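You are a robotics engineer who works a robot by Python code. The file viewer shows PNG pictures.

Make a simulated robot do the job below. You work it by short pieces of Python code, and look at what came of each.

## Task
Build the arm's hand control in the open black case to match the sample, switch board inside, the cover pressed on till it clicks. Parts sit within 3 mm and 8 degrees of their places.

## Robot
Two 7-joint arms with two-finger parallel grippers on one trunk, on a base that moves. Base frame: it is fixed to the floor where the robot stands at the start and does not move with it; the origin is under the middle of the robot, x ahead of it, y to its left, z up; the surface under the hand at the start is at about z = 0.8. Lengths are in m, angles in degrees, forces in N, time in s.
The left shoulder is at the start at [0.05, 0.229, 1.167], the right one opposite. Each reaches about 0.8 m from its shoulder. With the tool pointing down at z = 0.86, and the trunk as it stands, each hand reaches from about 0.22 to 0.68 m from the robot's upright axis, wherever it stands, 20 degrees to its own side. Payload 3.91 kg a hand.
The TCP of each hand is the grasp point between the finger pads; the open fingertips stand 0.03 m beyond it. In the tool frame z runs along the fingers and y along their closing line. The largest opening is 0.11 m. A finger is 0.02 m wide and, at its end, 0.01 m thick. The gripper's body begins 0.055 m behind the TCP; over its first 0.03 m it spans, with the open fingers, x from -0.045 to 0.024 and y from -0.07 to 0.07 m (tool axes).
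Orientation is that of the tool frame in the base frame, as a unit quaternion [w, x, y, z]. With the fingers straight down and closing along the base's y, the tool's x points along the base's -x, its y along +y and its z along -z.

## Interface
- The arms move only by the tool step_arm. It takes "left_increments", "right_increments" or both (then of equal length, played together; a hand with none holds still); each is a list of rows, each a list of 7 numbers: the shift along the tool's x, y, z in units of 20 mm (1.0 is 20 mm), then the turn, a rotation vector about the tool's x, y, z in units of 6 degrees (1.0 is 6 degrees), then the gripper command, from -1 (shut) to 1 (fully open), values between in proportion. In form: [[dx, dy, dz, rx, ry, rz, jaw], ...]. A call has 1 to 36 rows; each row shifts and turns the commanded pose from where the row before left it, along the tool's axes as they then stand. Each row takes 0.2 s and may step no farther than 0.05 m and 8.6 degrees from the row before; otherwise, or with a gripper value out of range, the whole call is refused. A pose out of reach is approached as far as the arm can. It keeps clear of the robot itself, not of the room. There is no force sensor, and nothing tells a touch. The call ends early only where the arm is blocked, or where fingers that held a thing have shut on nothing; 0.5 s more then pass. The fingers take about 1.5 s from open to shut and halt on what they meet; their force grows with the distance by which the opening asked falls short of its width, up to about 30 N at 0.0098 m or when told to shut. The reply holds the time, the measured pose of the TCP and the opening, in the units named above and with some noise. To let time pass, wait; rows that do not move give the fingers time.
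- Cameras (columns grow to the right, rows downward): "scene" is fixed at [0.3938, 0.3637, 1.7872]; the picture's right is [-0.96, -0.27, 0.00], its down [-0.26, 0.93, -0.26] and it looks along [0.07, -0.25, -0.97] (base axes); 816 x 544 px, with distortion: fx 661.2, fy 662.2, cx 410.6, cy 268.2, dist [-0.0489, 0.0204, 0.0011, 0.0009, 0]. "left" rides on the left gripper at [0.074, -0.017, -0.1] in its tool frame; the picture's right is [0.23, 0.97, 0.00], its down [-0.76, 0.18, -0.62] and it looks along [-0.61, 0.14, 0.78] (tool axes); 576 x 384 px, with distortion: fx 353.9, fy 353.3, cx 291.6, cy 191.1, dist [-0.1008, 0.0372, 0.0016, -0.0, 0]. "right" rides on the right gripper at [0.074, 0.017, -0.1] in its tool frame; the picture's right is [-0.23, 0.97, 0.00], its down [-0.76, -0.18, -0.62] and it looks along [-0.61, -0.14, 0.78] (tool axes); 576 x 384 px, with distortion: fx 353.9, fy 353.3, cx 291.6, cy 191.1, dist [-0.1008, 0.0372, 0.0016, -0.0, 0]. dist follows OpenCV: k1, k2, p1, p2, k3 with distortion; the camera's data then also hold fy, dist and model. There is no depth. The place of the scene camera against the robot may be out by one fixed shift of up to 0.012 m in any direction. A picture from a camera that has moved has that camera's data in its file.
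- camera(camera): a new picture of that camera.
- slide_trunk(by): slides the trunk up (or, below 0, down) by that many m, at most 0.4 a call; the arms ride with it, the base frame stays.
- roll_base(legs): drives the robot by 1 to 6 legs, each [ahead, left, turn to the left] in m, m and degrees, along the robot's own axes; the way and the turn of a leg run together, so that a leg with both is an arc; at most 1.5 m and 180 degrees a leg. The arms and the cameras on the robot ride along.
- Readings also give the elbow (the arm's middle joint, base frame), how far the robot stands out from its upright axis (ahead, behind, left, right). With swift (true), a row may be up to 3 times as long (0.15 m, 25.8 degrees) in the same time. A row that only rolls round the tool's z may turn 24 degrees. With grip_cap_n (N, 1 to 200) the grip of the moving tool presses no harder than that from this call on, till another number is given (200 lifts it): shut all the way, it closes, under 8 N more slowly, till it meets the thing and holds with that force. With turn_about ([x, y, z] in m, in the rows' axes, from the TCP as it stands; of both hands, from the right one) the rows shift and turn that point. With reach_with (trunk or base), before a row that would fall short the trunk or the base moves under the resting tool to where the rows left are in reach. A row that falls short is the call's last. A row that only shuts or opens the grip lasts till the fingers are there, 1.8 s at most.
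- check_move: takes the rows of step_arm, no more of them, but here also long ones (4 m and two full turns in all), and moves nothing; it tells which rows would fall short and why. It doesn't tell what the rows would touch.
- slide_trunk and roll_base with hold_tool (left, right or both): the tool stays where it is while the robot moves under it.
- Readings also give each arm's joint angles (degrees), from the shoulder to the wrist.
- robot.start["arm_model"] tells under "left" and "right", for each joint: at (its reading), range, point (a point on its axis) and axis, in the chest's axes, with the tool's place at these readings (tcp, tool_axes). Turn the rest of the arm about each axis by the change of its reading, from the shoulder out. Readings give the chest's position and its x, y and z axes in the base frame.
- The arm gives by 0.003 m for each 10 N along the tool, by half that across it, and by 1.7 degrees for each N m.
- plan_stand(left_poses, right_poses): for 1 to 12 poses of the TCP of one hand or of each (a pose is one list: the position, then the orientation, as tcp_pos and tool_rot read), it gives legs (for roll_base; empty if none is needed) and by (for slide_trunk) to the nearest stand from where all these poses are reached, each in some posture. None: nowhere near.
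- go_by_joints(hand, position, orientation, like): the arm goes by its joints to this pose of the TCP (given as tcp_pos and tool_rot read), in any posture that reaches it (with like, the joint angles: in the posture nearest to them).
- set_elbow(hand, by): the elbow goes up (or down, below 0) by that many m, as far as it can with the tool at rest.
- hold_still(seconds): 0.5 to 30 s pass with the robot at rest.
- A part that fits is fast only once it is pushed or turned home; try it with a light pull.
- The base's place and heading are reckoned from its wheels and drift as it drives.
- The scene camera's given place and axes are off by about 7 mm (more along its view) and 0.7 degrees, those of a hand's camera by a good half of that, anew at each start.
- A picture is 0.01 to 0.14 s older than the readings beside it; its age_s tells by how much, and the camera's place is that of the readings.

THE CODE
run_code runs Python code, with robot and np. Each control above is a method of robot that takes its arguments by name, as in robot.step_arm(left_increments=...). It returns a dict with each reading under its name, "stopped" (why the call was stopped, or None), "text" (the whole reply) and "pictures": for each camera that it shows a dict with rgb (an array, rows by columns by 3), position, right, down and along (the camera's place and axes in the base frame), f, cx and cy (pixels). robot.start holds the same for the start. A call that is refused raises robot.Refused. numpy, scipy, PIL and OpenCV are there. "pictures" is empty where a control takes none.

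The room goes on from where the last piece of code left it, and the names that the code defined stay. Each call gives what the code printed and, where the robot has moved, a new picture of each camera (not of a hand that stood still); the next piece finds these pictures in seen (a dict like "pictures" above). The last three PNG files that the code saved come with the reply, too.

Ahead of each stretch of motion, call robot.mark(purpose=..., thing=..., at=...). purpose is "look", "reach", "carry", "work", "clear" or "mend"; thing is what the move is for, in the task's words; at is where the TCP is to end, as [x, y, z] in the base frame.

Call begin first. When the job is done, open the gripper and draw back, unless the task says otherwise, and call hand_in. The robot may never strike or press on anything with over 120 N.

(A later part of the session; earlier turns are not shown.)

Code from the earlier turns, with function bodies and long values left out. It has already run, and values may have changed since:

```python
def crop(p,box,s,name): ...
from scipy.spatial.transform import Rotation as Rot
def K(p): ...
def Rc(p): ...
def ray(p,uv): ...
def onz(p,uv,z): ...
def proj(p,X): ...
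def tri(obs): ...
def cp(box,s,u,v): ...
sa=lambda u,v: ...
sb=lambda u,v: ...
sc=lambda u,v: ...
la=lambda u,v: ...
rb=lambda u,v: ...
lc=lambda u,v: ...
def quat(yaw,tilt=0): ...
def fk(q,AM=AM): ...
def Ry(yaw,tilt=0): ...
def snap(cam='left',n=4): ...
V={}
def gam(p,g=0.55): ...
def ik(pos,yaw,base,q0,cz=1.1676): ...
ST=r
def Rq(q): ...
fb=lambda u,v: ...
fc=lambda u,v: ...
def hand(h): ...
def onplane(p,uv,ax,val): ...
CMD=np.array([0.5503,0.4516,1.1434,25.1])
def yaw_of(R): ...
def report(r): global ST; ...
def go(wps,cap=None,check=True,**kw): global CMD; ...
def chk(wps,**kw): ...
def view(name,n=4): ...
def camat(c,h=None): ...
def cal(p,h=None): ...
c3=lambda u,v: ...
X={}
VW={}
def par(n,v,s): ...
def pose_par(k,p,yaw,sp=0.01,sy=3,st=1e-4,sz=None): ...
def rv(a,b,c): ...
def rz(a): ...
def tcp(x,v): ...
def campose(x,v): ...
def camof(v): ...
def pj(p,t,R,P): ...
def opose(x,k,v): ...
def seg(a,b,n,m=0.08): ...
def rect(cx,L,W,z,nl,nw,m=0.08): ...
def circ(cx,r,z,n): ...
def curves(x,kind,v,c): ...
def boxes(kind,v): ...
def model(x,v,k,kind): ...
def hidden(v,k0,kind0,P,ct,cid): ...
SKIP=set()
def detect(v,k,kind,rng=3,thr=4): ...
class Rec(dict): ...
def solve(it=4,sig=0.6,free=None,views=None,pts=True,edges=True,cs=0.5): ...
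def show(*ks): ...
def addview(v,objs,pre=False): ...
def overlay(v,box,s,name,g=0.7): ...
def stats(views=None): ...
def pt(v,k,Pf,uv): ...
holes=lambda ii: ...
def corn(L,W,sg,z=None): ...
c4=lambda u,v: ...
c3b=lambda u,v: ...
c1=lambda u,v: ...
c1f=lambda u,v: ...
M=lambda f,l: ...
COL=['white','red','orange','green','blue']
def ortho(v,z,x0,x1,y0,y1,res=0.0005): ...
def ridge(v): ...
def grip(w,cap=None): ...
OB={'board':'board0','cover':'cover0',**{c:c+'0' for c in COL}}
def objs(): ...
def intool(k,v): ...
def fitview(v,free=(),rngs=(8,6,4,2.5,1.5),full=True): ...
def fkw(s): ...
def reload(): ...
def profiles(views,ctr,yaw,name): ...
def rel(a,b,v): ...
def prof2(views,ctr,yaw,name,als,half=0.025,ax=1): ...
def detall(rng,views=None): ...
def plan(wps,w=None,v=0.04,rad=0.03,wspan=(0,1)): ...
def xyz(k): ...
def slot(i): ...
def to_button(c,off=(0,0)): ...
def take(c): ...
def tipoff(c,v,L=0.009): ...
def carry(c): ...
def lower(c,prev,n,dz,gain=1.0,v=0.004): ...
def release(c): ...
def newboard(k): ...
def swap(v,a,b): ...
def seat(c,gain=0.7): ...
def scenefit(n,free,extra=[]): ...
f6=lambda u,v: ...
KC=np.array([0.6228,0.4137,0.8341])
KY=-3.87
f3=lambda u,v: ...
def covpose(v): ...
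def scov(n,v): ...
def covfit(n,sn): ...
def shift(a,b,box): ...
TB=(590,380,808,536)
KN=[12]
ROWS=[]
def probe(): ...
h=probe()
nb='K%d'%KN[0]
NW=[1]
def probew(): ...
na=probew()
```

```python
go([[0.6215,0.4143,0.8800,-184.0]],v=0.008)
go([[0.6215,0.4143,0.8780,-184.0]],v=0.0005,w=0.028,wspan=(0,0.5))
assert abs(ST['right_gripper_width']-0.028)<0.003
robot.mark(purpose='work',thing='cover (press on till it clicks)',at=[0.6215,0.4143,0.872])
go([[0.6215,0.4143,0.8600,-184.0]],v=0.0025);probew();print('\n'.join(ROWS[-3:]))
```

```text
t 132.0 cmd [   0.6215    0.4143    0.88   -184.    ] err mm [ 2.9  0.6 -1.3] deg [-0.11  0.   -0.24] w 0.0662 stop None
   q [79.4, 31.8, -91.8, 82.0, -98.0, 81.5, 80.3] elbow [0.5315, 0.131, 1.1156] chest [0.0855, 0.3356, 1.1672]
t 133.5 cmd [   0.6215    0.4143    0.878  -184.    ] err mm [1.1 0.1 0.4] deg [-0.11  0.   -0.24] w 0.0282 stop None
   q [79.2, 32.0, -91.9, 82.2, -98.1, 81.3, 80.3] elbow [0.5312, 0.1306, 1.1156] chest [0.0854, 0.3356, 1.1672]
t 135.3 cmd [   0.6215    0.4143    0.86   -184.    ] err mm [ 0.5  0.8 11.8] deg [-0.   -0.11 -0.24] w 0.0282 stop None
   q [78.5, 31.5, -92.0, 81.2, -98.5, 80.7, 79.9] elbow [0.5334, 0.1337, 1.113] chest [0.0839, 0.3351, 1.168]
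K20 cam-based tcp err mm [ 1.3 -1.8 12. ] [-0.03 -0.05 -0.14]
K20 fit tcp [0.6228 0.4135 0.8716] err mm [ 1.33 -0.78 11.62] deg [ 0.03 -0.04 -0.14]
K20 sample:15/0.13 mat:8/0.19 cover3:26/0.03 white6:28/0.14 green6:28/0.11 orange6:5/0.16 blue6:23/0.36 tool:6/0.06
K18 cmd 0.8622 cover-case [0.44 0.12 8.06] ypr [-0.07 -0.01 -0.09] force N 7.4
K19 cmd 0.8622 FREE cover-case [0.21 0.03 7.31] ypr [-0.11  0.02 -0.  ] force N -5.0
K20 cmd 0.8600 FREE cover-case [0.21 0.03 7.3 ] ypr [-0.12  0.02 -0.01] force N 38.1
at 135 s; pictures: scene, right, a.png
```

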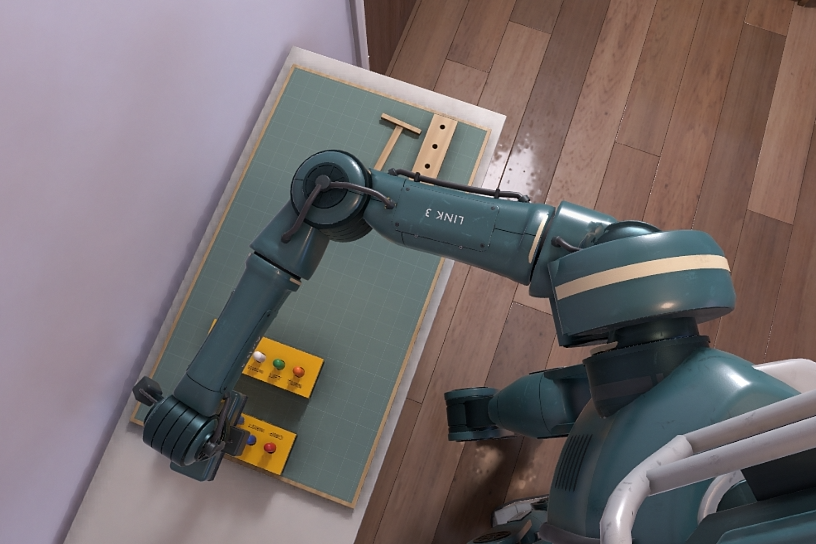

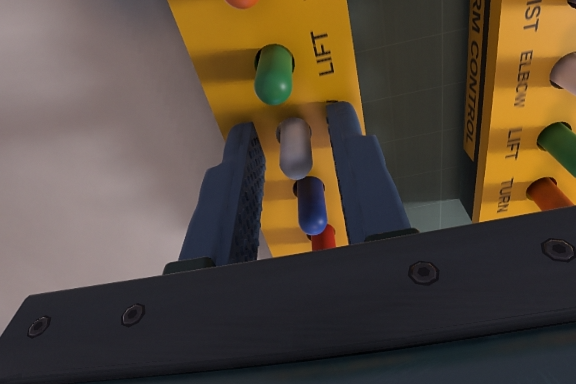

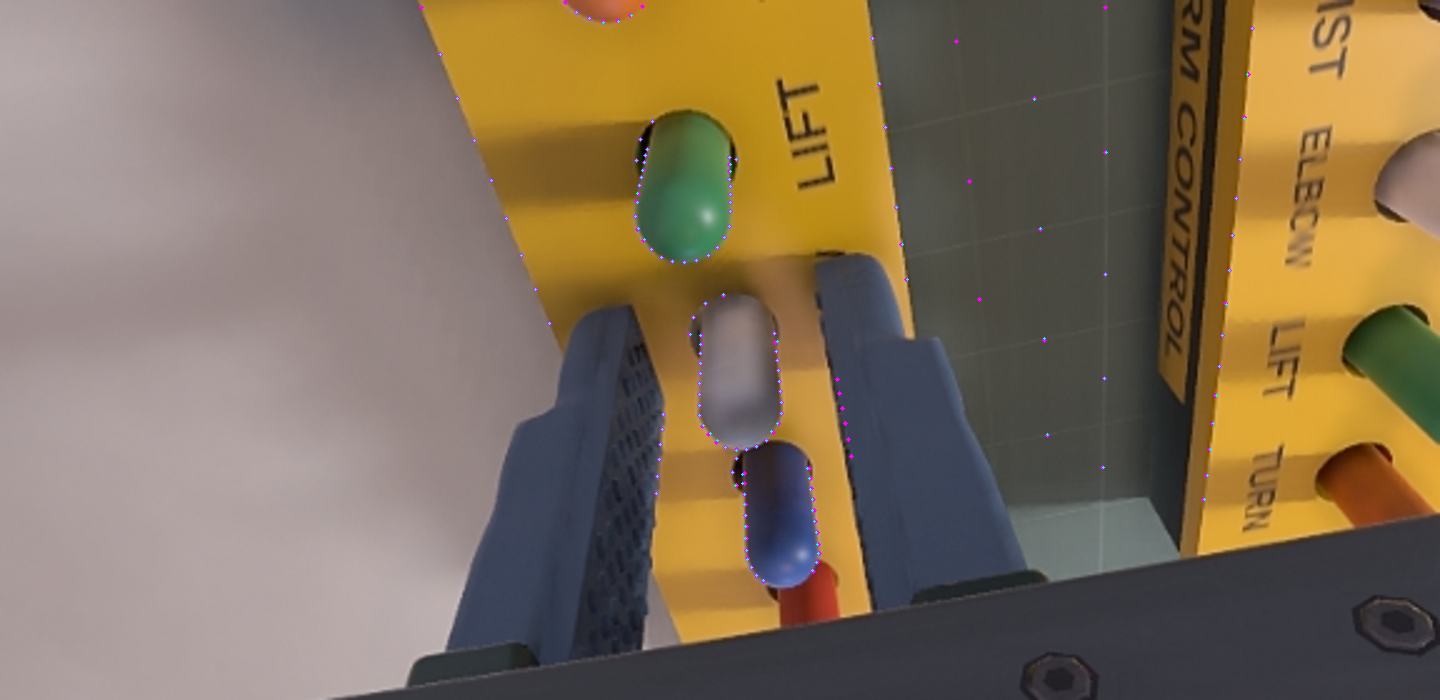

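```python
robot.mark(purpose='work',thing='cover (light pull to check the click)',at=[0.6215,0.4143,0.866])
go([[0.6215,0.4143,0.8790,-184.0]],v=0.006)
go([[0.6215,0.4143,0.8775,-184.0]],v=0.0005,w=0.066,wspan=(0,0.5))
assert ST['right_gripper_width']>0.064
go([[0.6215,0.4143,0.8665,-184.0]],v=0.004)
grip(0.0);probew();print('\n'.join(ROWS[-3:]))
```

```text
t 136.4 cmd [   0.6215    0.4143    0.879  -184.    ] err mm [ 2.9 -0.4  0.4] deg [-0.   -0.11 -0.24] w 0.0285 stop None
   q [79.3, 32.0, -91.6, 82.3, -98.1, 81.6, 80.4] elbow [0.5326, 0.1318, 1.1151] chest [0.0846, 0.3368, 1.1669]
t 138.5 cmd [   0.6215    0.4143    0.8775 -184.    ] err mm [ 0.1  0.6 -1.4] deg [-0.   -0.11 -0.24] w 0.0663 stop None
   q [79.0, 31.9, -91.7, 82.1, -98.3, 81.3, 80.3] elbow [0.5338, 0.1299, 1.1157] chest [0.0847, 0.3368, 1.167]
t 139.4 cmd [   0.6215    0.4143    0.8665 -184.    ] err mm [ 1.   0.8 -0.6] deg [-0.12 -0.11 -0.24] w 0.0663 stop None
   q [78.1, 31.5, -92.1, 81.3, -98.9, 80.3, 80.1] elbow [0.5328, 0.1357, 1.1112] chest [0.0847, 0.3368, 1.167]
t 140.4 cmd [   0.6215    0.4143    0.8665 -184.    ] err mm [ 0.9  1.  -0.6] deg [-0.12 -0.11 -0.24] w 0.0575 stop None
   q [78.1, 31.5, -92.1, 81.3, -98.9, 80.4, 80.1] elbow [0.5328, 0.1357, 1.1112] chest [0.0847, 0.3368, 1.167]
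K21 cam-based tcp err mm [ 0.7 -0.7  0.8] [-0.08  0.04 -0.23]
K21 fit tcp [0.623  0.4138 0.8661] err mm [ 1.49 -0.55 -0.43] deg [-0.04 -0.03 -0.13]
K21 sample:14/0.12 mat:5/0.12 cover4:35/0.11 white6:28/0.13 green6:28/0.24 orange6:7/0.25 blue6:17/0.37 tool:7/0.12
K19 cmd 0.8622 FREE cover-case [0.21 0.03 7.31] ypr [-0.11  0.02 -0.  ] force N -5.0
K20 cmd 0.8600 FREE cover-case [0.21 0.03 7.3 ] ypr [-0.12  0.02 -0.01] force N 38.1
K21 cmd 0.8665 FREE cover-case [ 0.28 -0.    7.36] ypr [-0.11 -0.01 -0.  ] force N -1.4
at 140 s; pictures: scene, right, a.png
```

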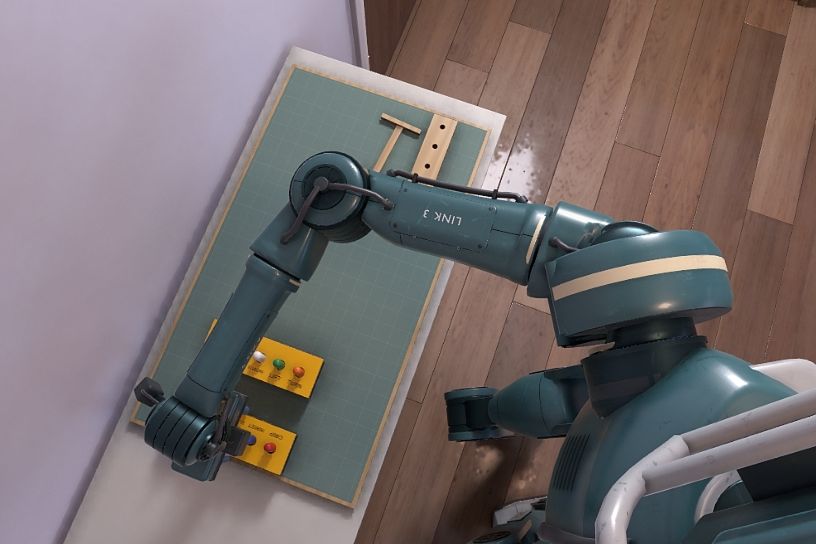

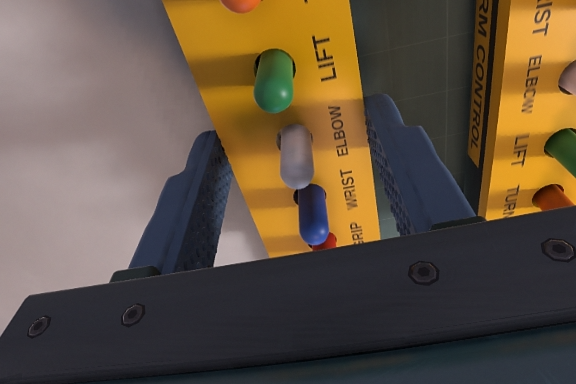

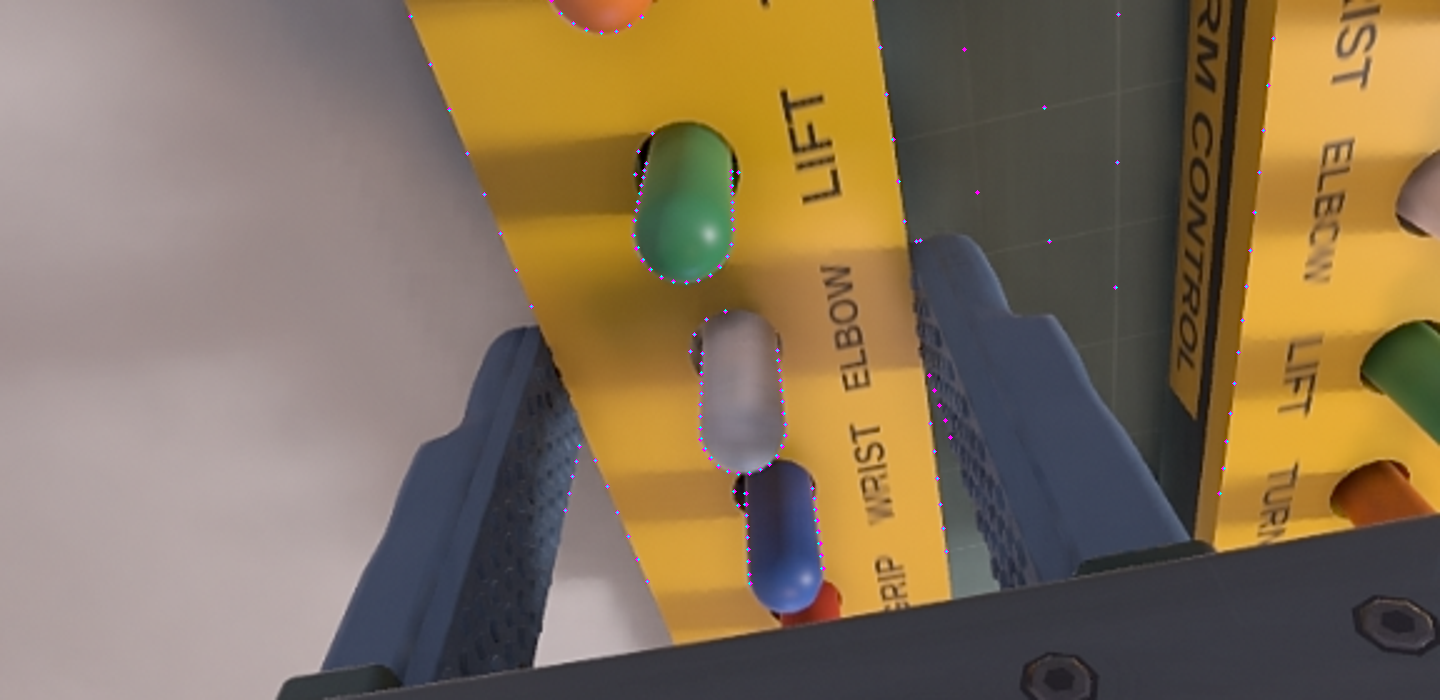

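```python
go([[0.6215,0.4143,0.8687,-184.0]],v=0.001);probew();print('\n'.join(ROWS[-3:]))
crop(np.clip(128+4*(V['K22']['img']-V['K21']['img']),0,255).astype(np.uint8),(0,0,576,280),2.5,'b.png')
```

```text
t 141.1 cmd [   0.6215    0.4143    0.8687 -184.    ] err mm [ 0.8  0.8 -2.8] deg [-0.12 -0.11 -0.24] w 0.0575 stop None
   q [78.1, 31.6, -92.1, 81.5, -99.0, 80.4, 80.2] elbow [0.5328, 0.1357, 1.1112] chest [0.0851, 0.3369, 1.1669]
K22 cam-based tcp err mm [ 0.5 -0.9 -1.4] [-0.07  0.03 -0.25]
K22 fit tcp [0.623  0.4137 0.8661] err mm [ 1.5  -0.55 -2.59] deg [-0.04 -0.06 -0.13]
K22 sample:14/0.12 mat:5/0.12 cover5:35/0.11 white6:28/0.13 green6:28/0.25 orange6:7/0.24 blue6:17/0.38 tool:7/0.10
K20 cmd 0.8600 FREE cover-case [0.21 0.03 7.3 ] ypr [-0.12  0.02 -0.01] force N 38.1
K21 cmd 0.8665 FREE cover-case [ 0.28 -0.    7.36] ypr [-0.11 -0.01 -0.  ] force N -1.4
K22 cmd 0.8687 FREE cover-case [ 0.33 -0.01  7.39] ypr [-0.12 -0.   -0.  ] force N -4.4
at 141 s; pictures: scene, a.png, b.png
```

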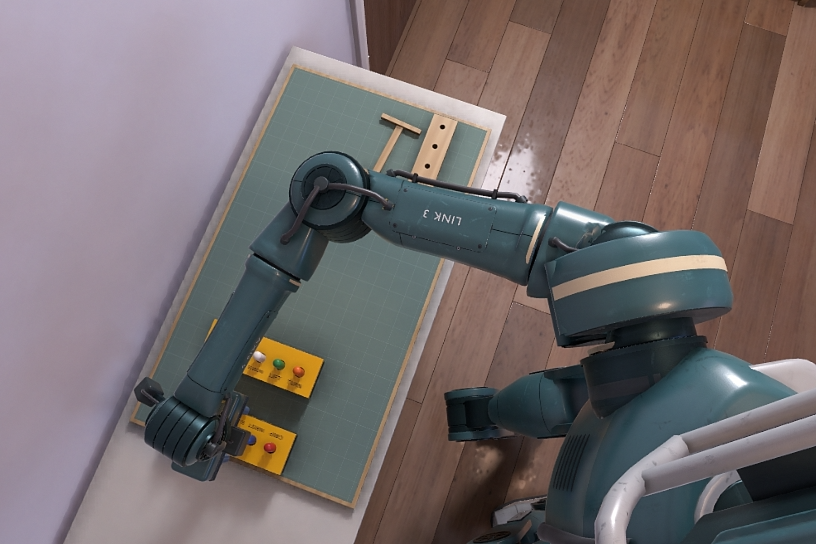

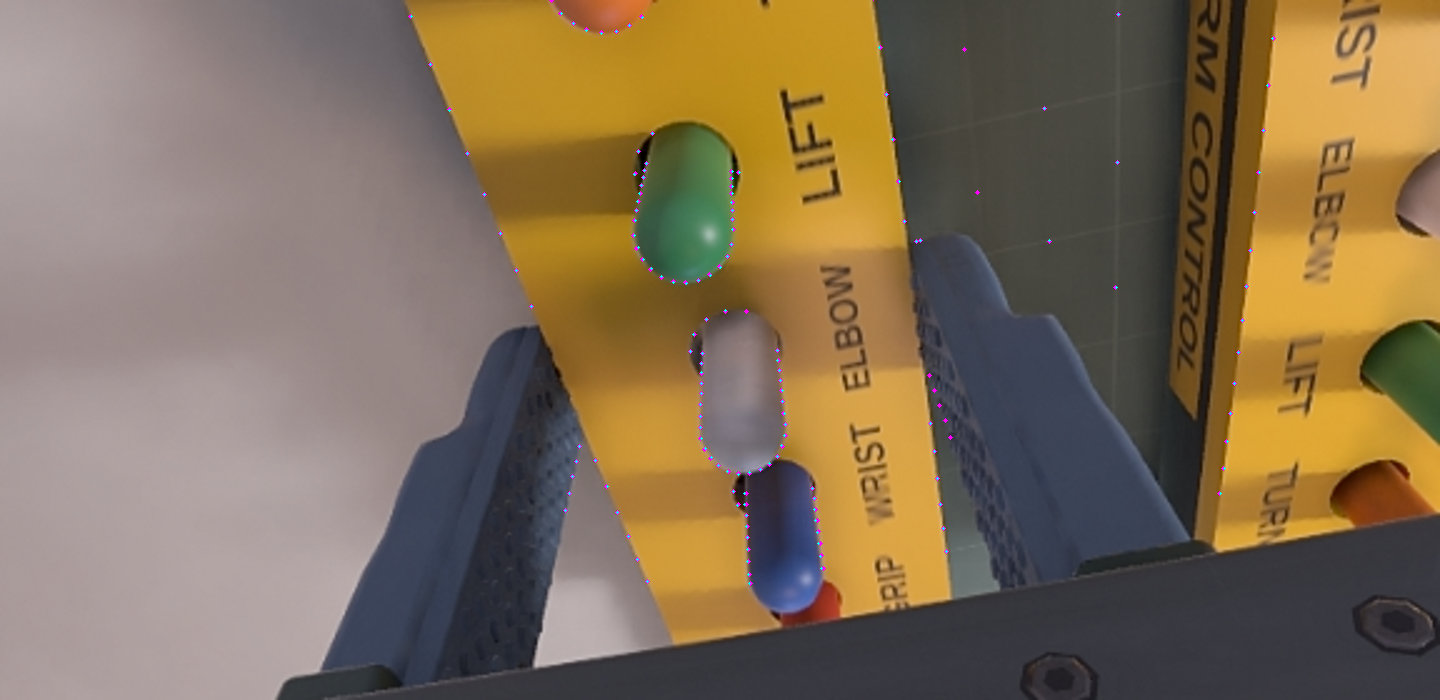

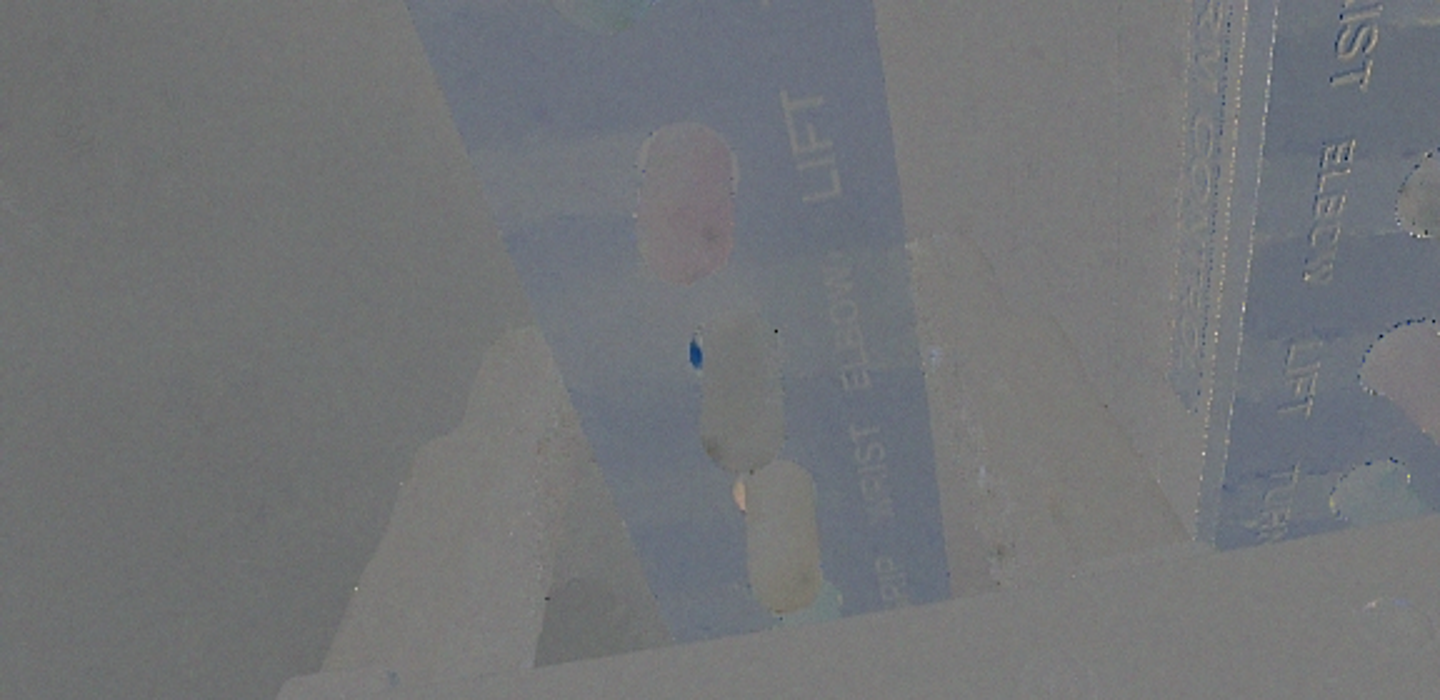

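```python
go([[0.6215,0.4143,0.8697,-184.0]],v=0.001);probew();print('\n'.join(ROWS[-3:]))
```

```text
t 141.6 cmd [   0.6215    0.4143    0.8697 -184.    ] err mm [ 0.5  0.4 -3.6] deg [-0.23  0.12 -0.24] w 0.0575 stop None
   q [78.1, 31.6, -92.1, 81.5, -98.9, 80.5, 80.2] elbow [0.5328, 0.1357, 1.1112] chest [0.085, 0.3368, 1.167]
K23 cam-based tcp err mm [ 0.9 -2.3 -3.5] [-0.13  0.1  -0.11]
K23 fit tcp [0.6232 0.4137 0.8667] err mm [ 1.67 -0.6  -3.03] deg [-0.25  0.08 -0.13]
K23 sample:14/0.12 mat:5/0.38 cover6:37/0.10 white6:28/0.25 green6:28/0.20 orange6:7/0.12 blue6:17/0.25 tool:7/0.09
K21 cmd 0.8665 FREE cover-case [ 0.28 -0.    7.36] ypr [-0.11 -0.01 -0.  ] force N -1.4
K22 cmd 0.8687 FREE cover-case [ 0.33 -0.01  7.39] ypr [-0.12 -0.   -0.  ] force N -4.4
K23 cmd 0.8697 FREE cover-case [ 0.4  -0.16  7.9 ] ypr [-0.12  0.02 -0.01] force N -7.3
at 142 s; pictures: scene, a.png
```

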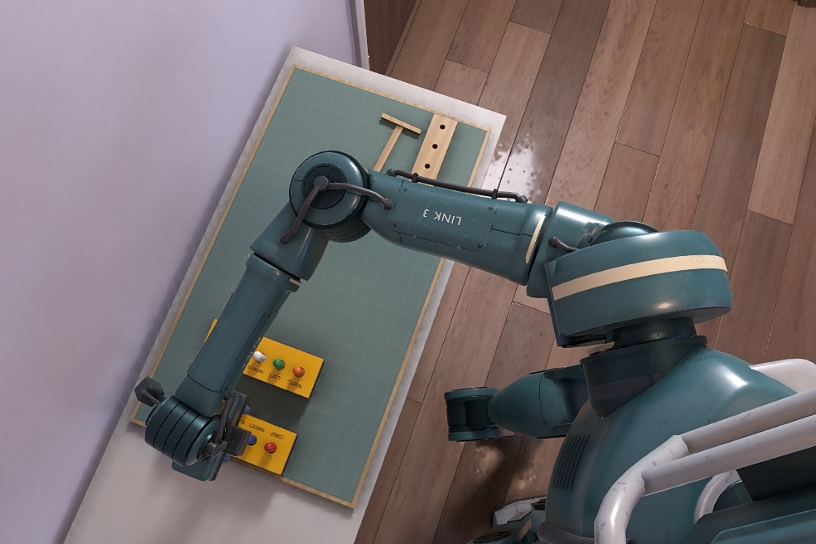

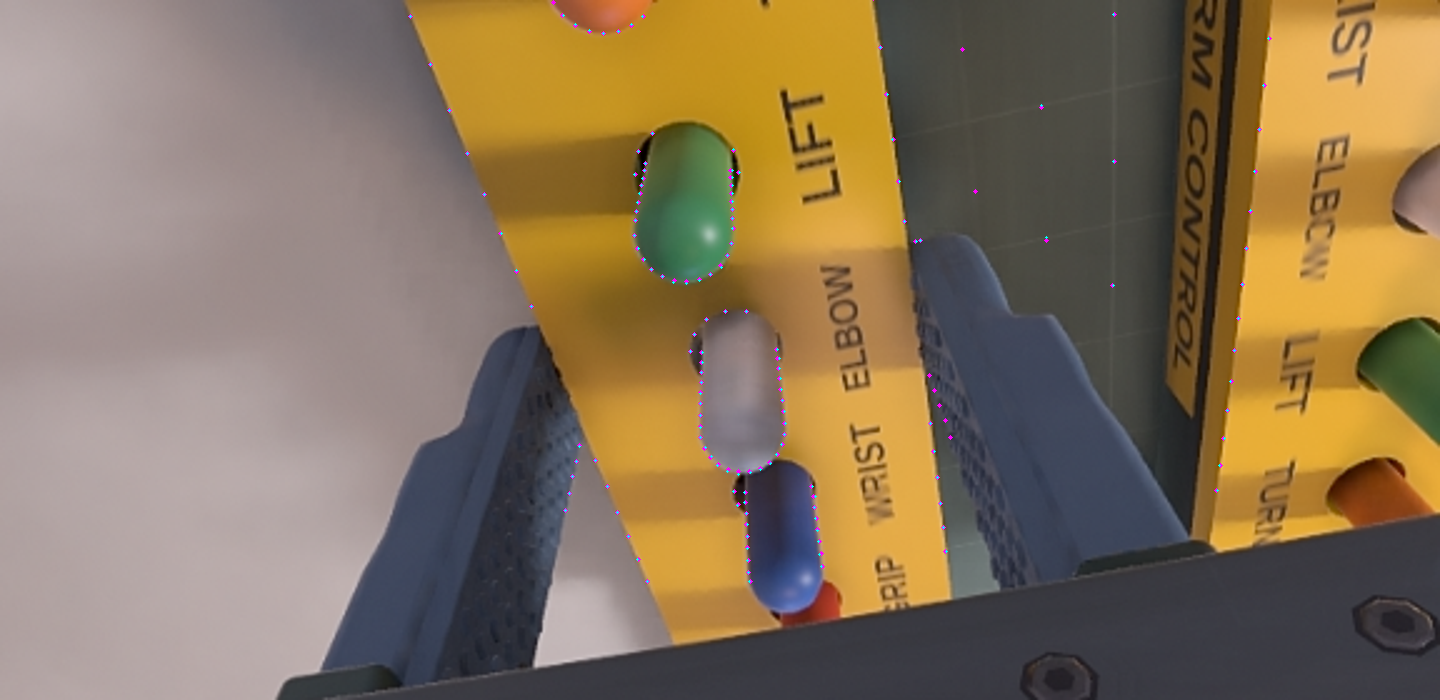

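```python
for a,b in(('K21','K22'),('K22','K23'),('K16','K17')):
    print(a,b,'green tip',shift(a,b,(250,95,300,122)),'white tip',shift(a,b,(278,172,316,194)),'cover text',shift(a,b,(305,30,340,90)),'sample',shift(a,b,(490,20,530,170)))
crop(np.clip(128+4*(V['K23']['img']-V['K22']['img']),0,255).astype(np.uint8),(0,0,576,280),2.5,'a.png')
crop(np.clip(128+4*(V['SK23']['img']-V['SK22']['img']),0,255).astype(np.uint8),(220,390,320,490),8,'b.png')
```

```text
K21 K22 green tip [-0.0082 -0.014 ] white tip [-0.0067 -0.0048] cover text [-0.0015 -0.002 ] sample [-0.0688 -0.0623]
K22 K23 green tip [0.0217 0.0247] white tip [-0.004  0.014] cover text [-0.0022  0.0015] sample [-1.6169 -1.0158]
K16 K17 green tip [-0.0842 -1.1733] white tip [-0.3559 -1.1993] cover text [-0.0046 -0.0002] sample [-1.2827 -1.1501]
at 142 s; pictures: a.png, b.png
```

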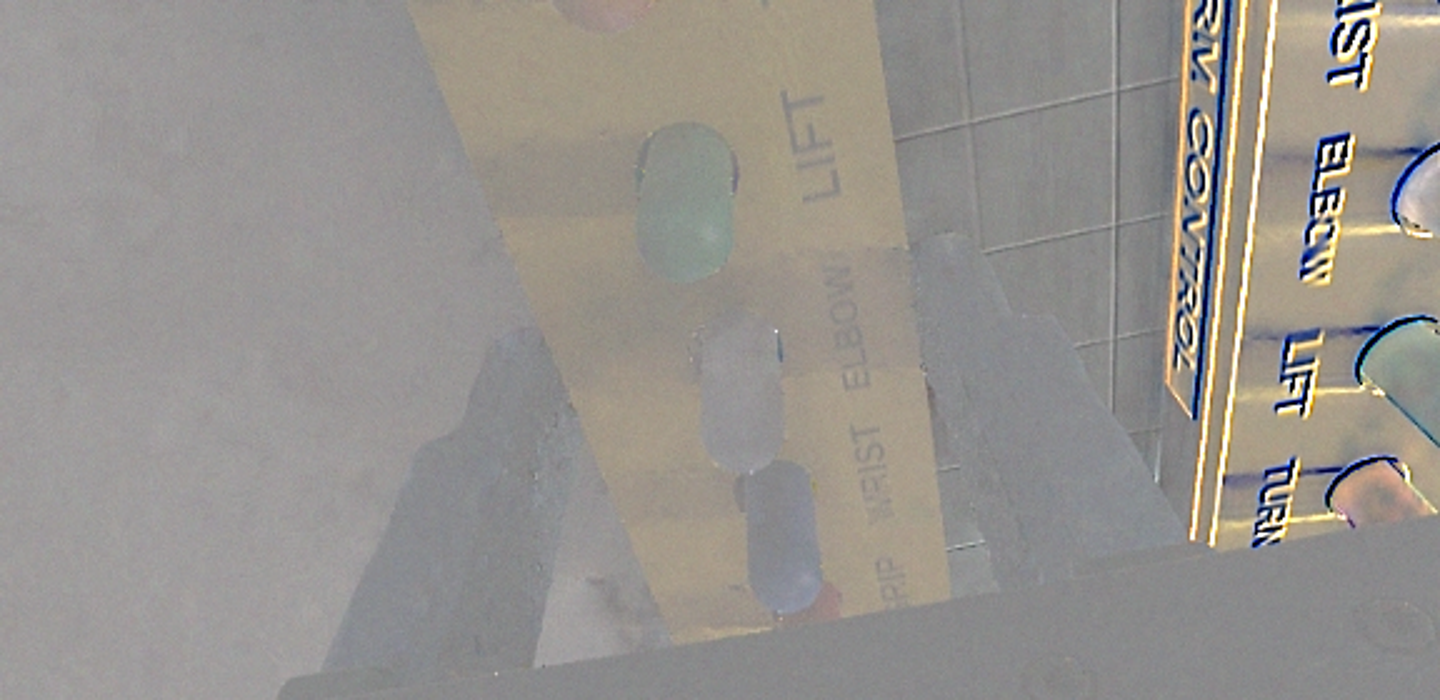

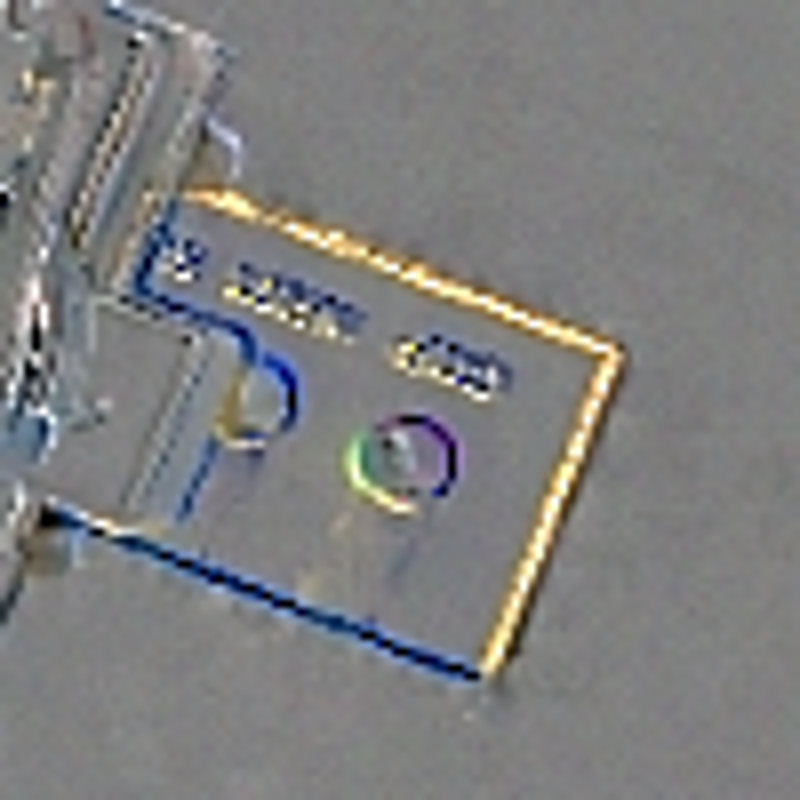

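```python
robot.mark(purpose='clear',thing='cover and the finished hand control',at=[0.56,0.22,1.0])
go([[0.6215,0.4143,0.8660,-184.0]],v=0.0015)
grip(0.078)
wps=[[0.6215,0.4143,0.955,-184.0],[0.56,0.22,1.0,-184.0]];kw=dict(v=[0.02,0.04],rad=0.035,w=0.11,wspan=(0.4,0.9))
chk(wps,**kw);go(wps,**kw)
V['SF']=snap('scene',6);pose_par('coverF',KC+[0,0,0.0074],KY,sp=0.002,sy=1,st=0.001,sz=0.0002)
for c in COL: pose_par(c+'7',xyz(c+'6'),0,sp=0.001,sy=1e-3,st=0.01,sz=0.0003);OB[c]=c+'7'
VW['SF']=dict(cam='scene',objs=[('coverF','cover')]+[(c+'7','button') for c in COL]);OB['cover']='coverF'
for rng in(2,1.5): detall(rng,['SF']);solve(3,free=['coverF']+[c+'7' for c in COL],views=['SF'])
stats(['SF']);covpose('SF');print('sample shift px',shift('S0','SF',(200,335,300,400)),'rack',shift('S10','SF',(395,110,460,225)))
crop(gam(V['SF'],0.8),(160,300,340,490),5,'a.png')
```

```text
t 142.5 cmd [   0.6215    0.4143    0.866  -184.    ] err mm [ 0.8  0.7 -0.1] deg [-0.11  0.12 -0.24] w 0.0575 stop None
   q [78.0, 31.5, -92.1, 81.3, -99.0, 80.4, 80.1] elbow [0.5328, 0.1357, 1.1112] chest [0.0845, 0.3367, 1.1671]
t 143.0 cmd [   0.6215    0.4143    0.866  -184.    ] err mm [ 1.1  1.2 -1.3] deg [-0.11  0.12 -0.24] w 0.0785 stop None
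   q [78.0, 31.5, -92.1, 81.3, -99.0, 80.3, 80.1] elbow [0.5328, 0.1357, 1.1112] chest [0.0847, 0.3368, 1.167]
13 every row is in reach
t 146.0 cmd [   0.56    0.22    1.   -184.  ] err mm [ 1.5 -0.6 -1. ] deg [-0.11  0.   -0.24] w 0.1095 stop None
   q [89.5, 71.6, -85.1, 119.7, -88.0, 94.0, 77.5] elbow [0.4531, -0.0609, 1.1682] chest [0.0847, 0.3368, 1.1665]
SF coverF:68/0.14 white7:28/0.12 red7:28/0.13 orange7:28/0.36 green7:28/0.07 blue7:28/0.01
SF cover - case mm [ 0.05 -0.04  7.44] yaw,pitch,roll [-0.2  -0.01  0.  ]
  button - hole {'red': [0.16, -0.98], 'blue': [0.85, -0.8], 'white': [0.33, -0.86], 'green': [0.51, -0.46], 'orange': [0.53, 1.03]}
sample shift px [-0.0575 -0.0563] rack [-0.034   0.0074]
at 146 s; pictures: scene, right, a.png
```

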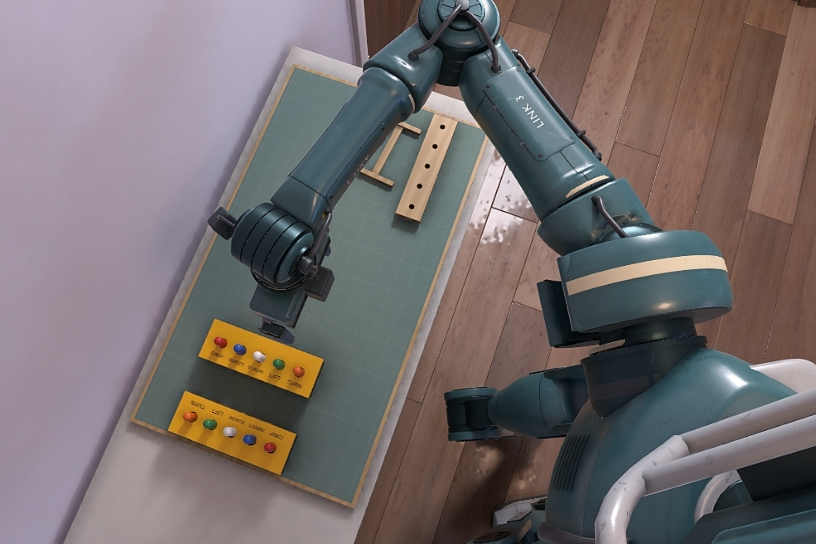

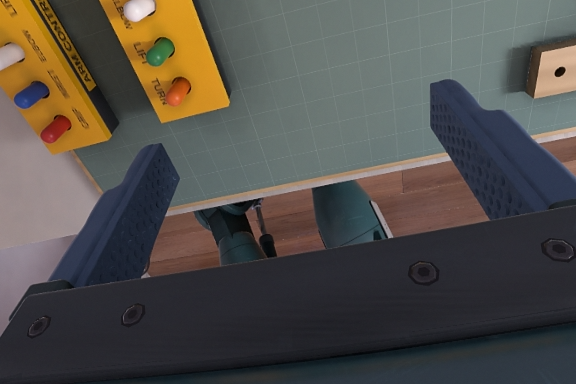

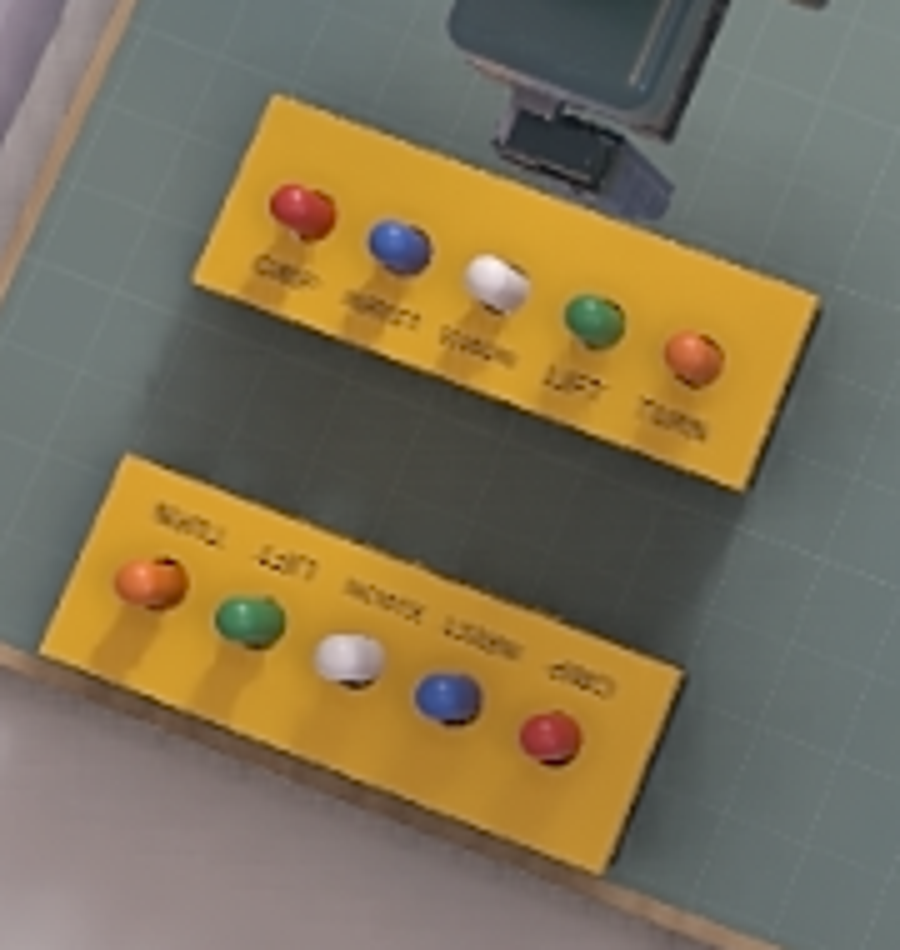

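Request:
hand_in()

```text
Handed in.
```

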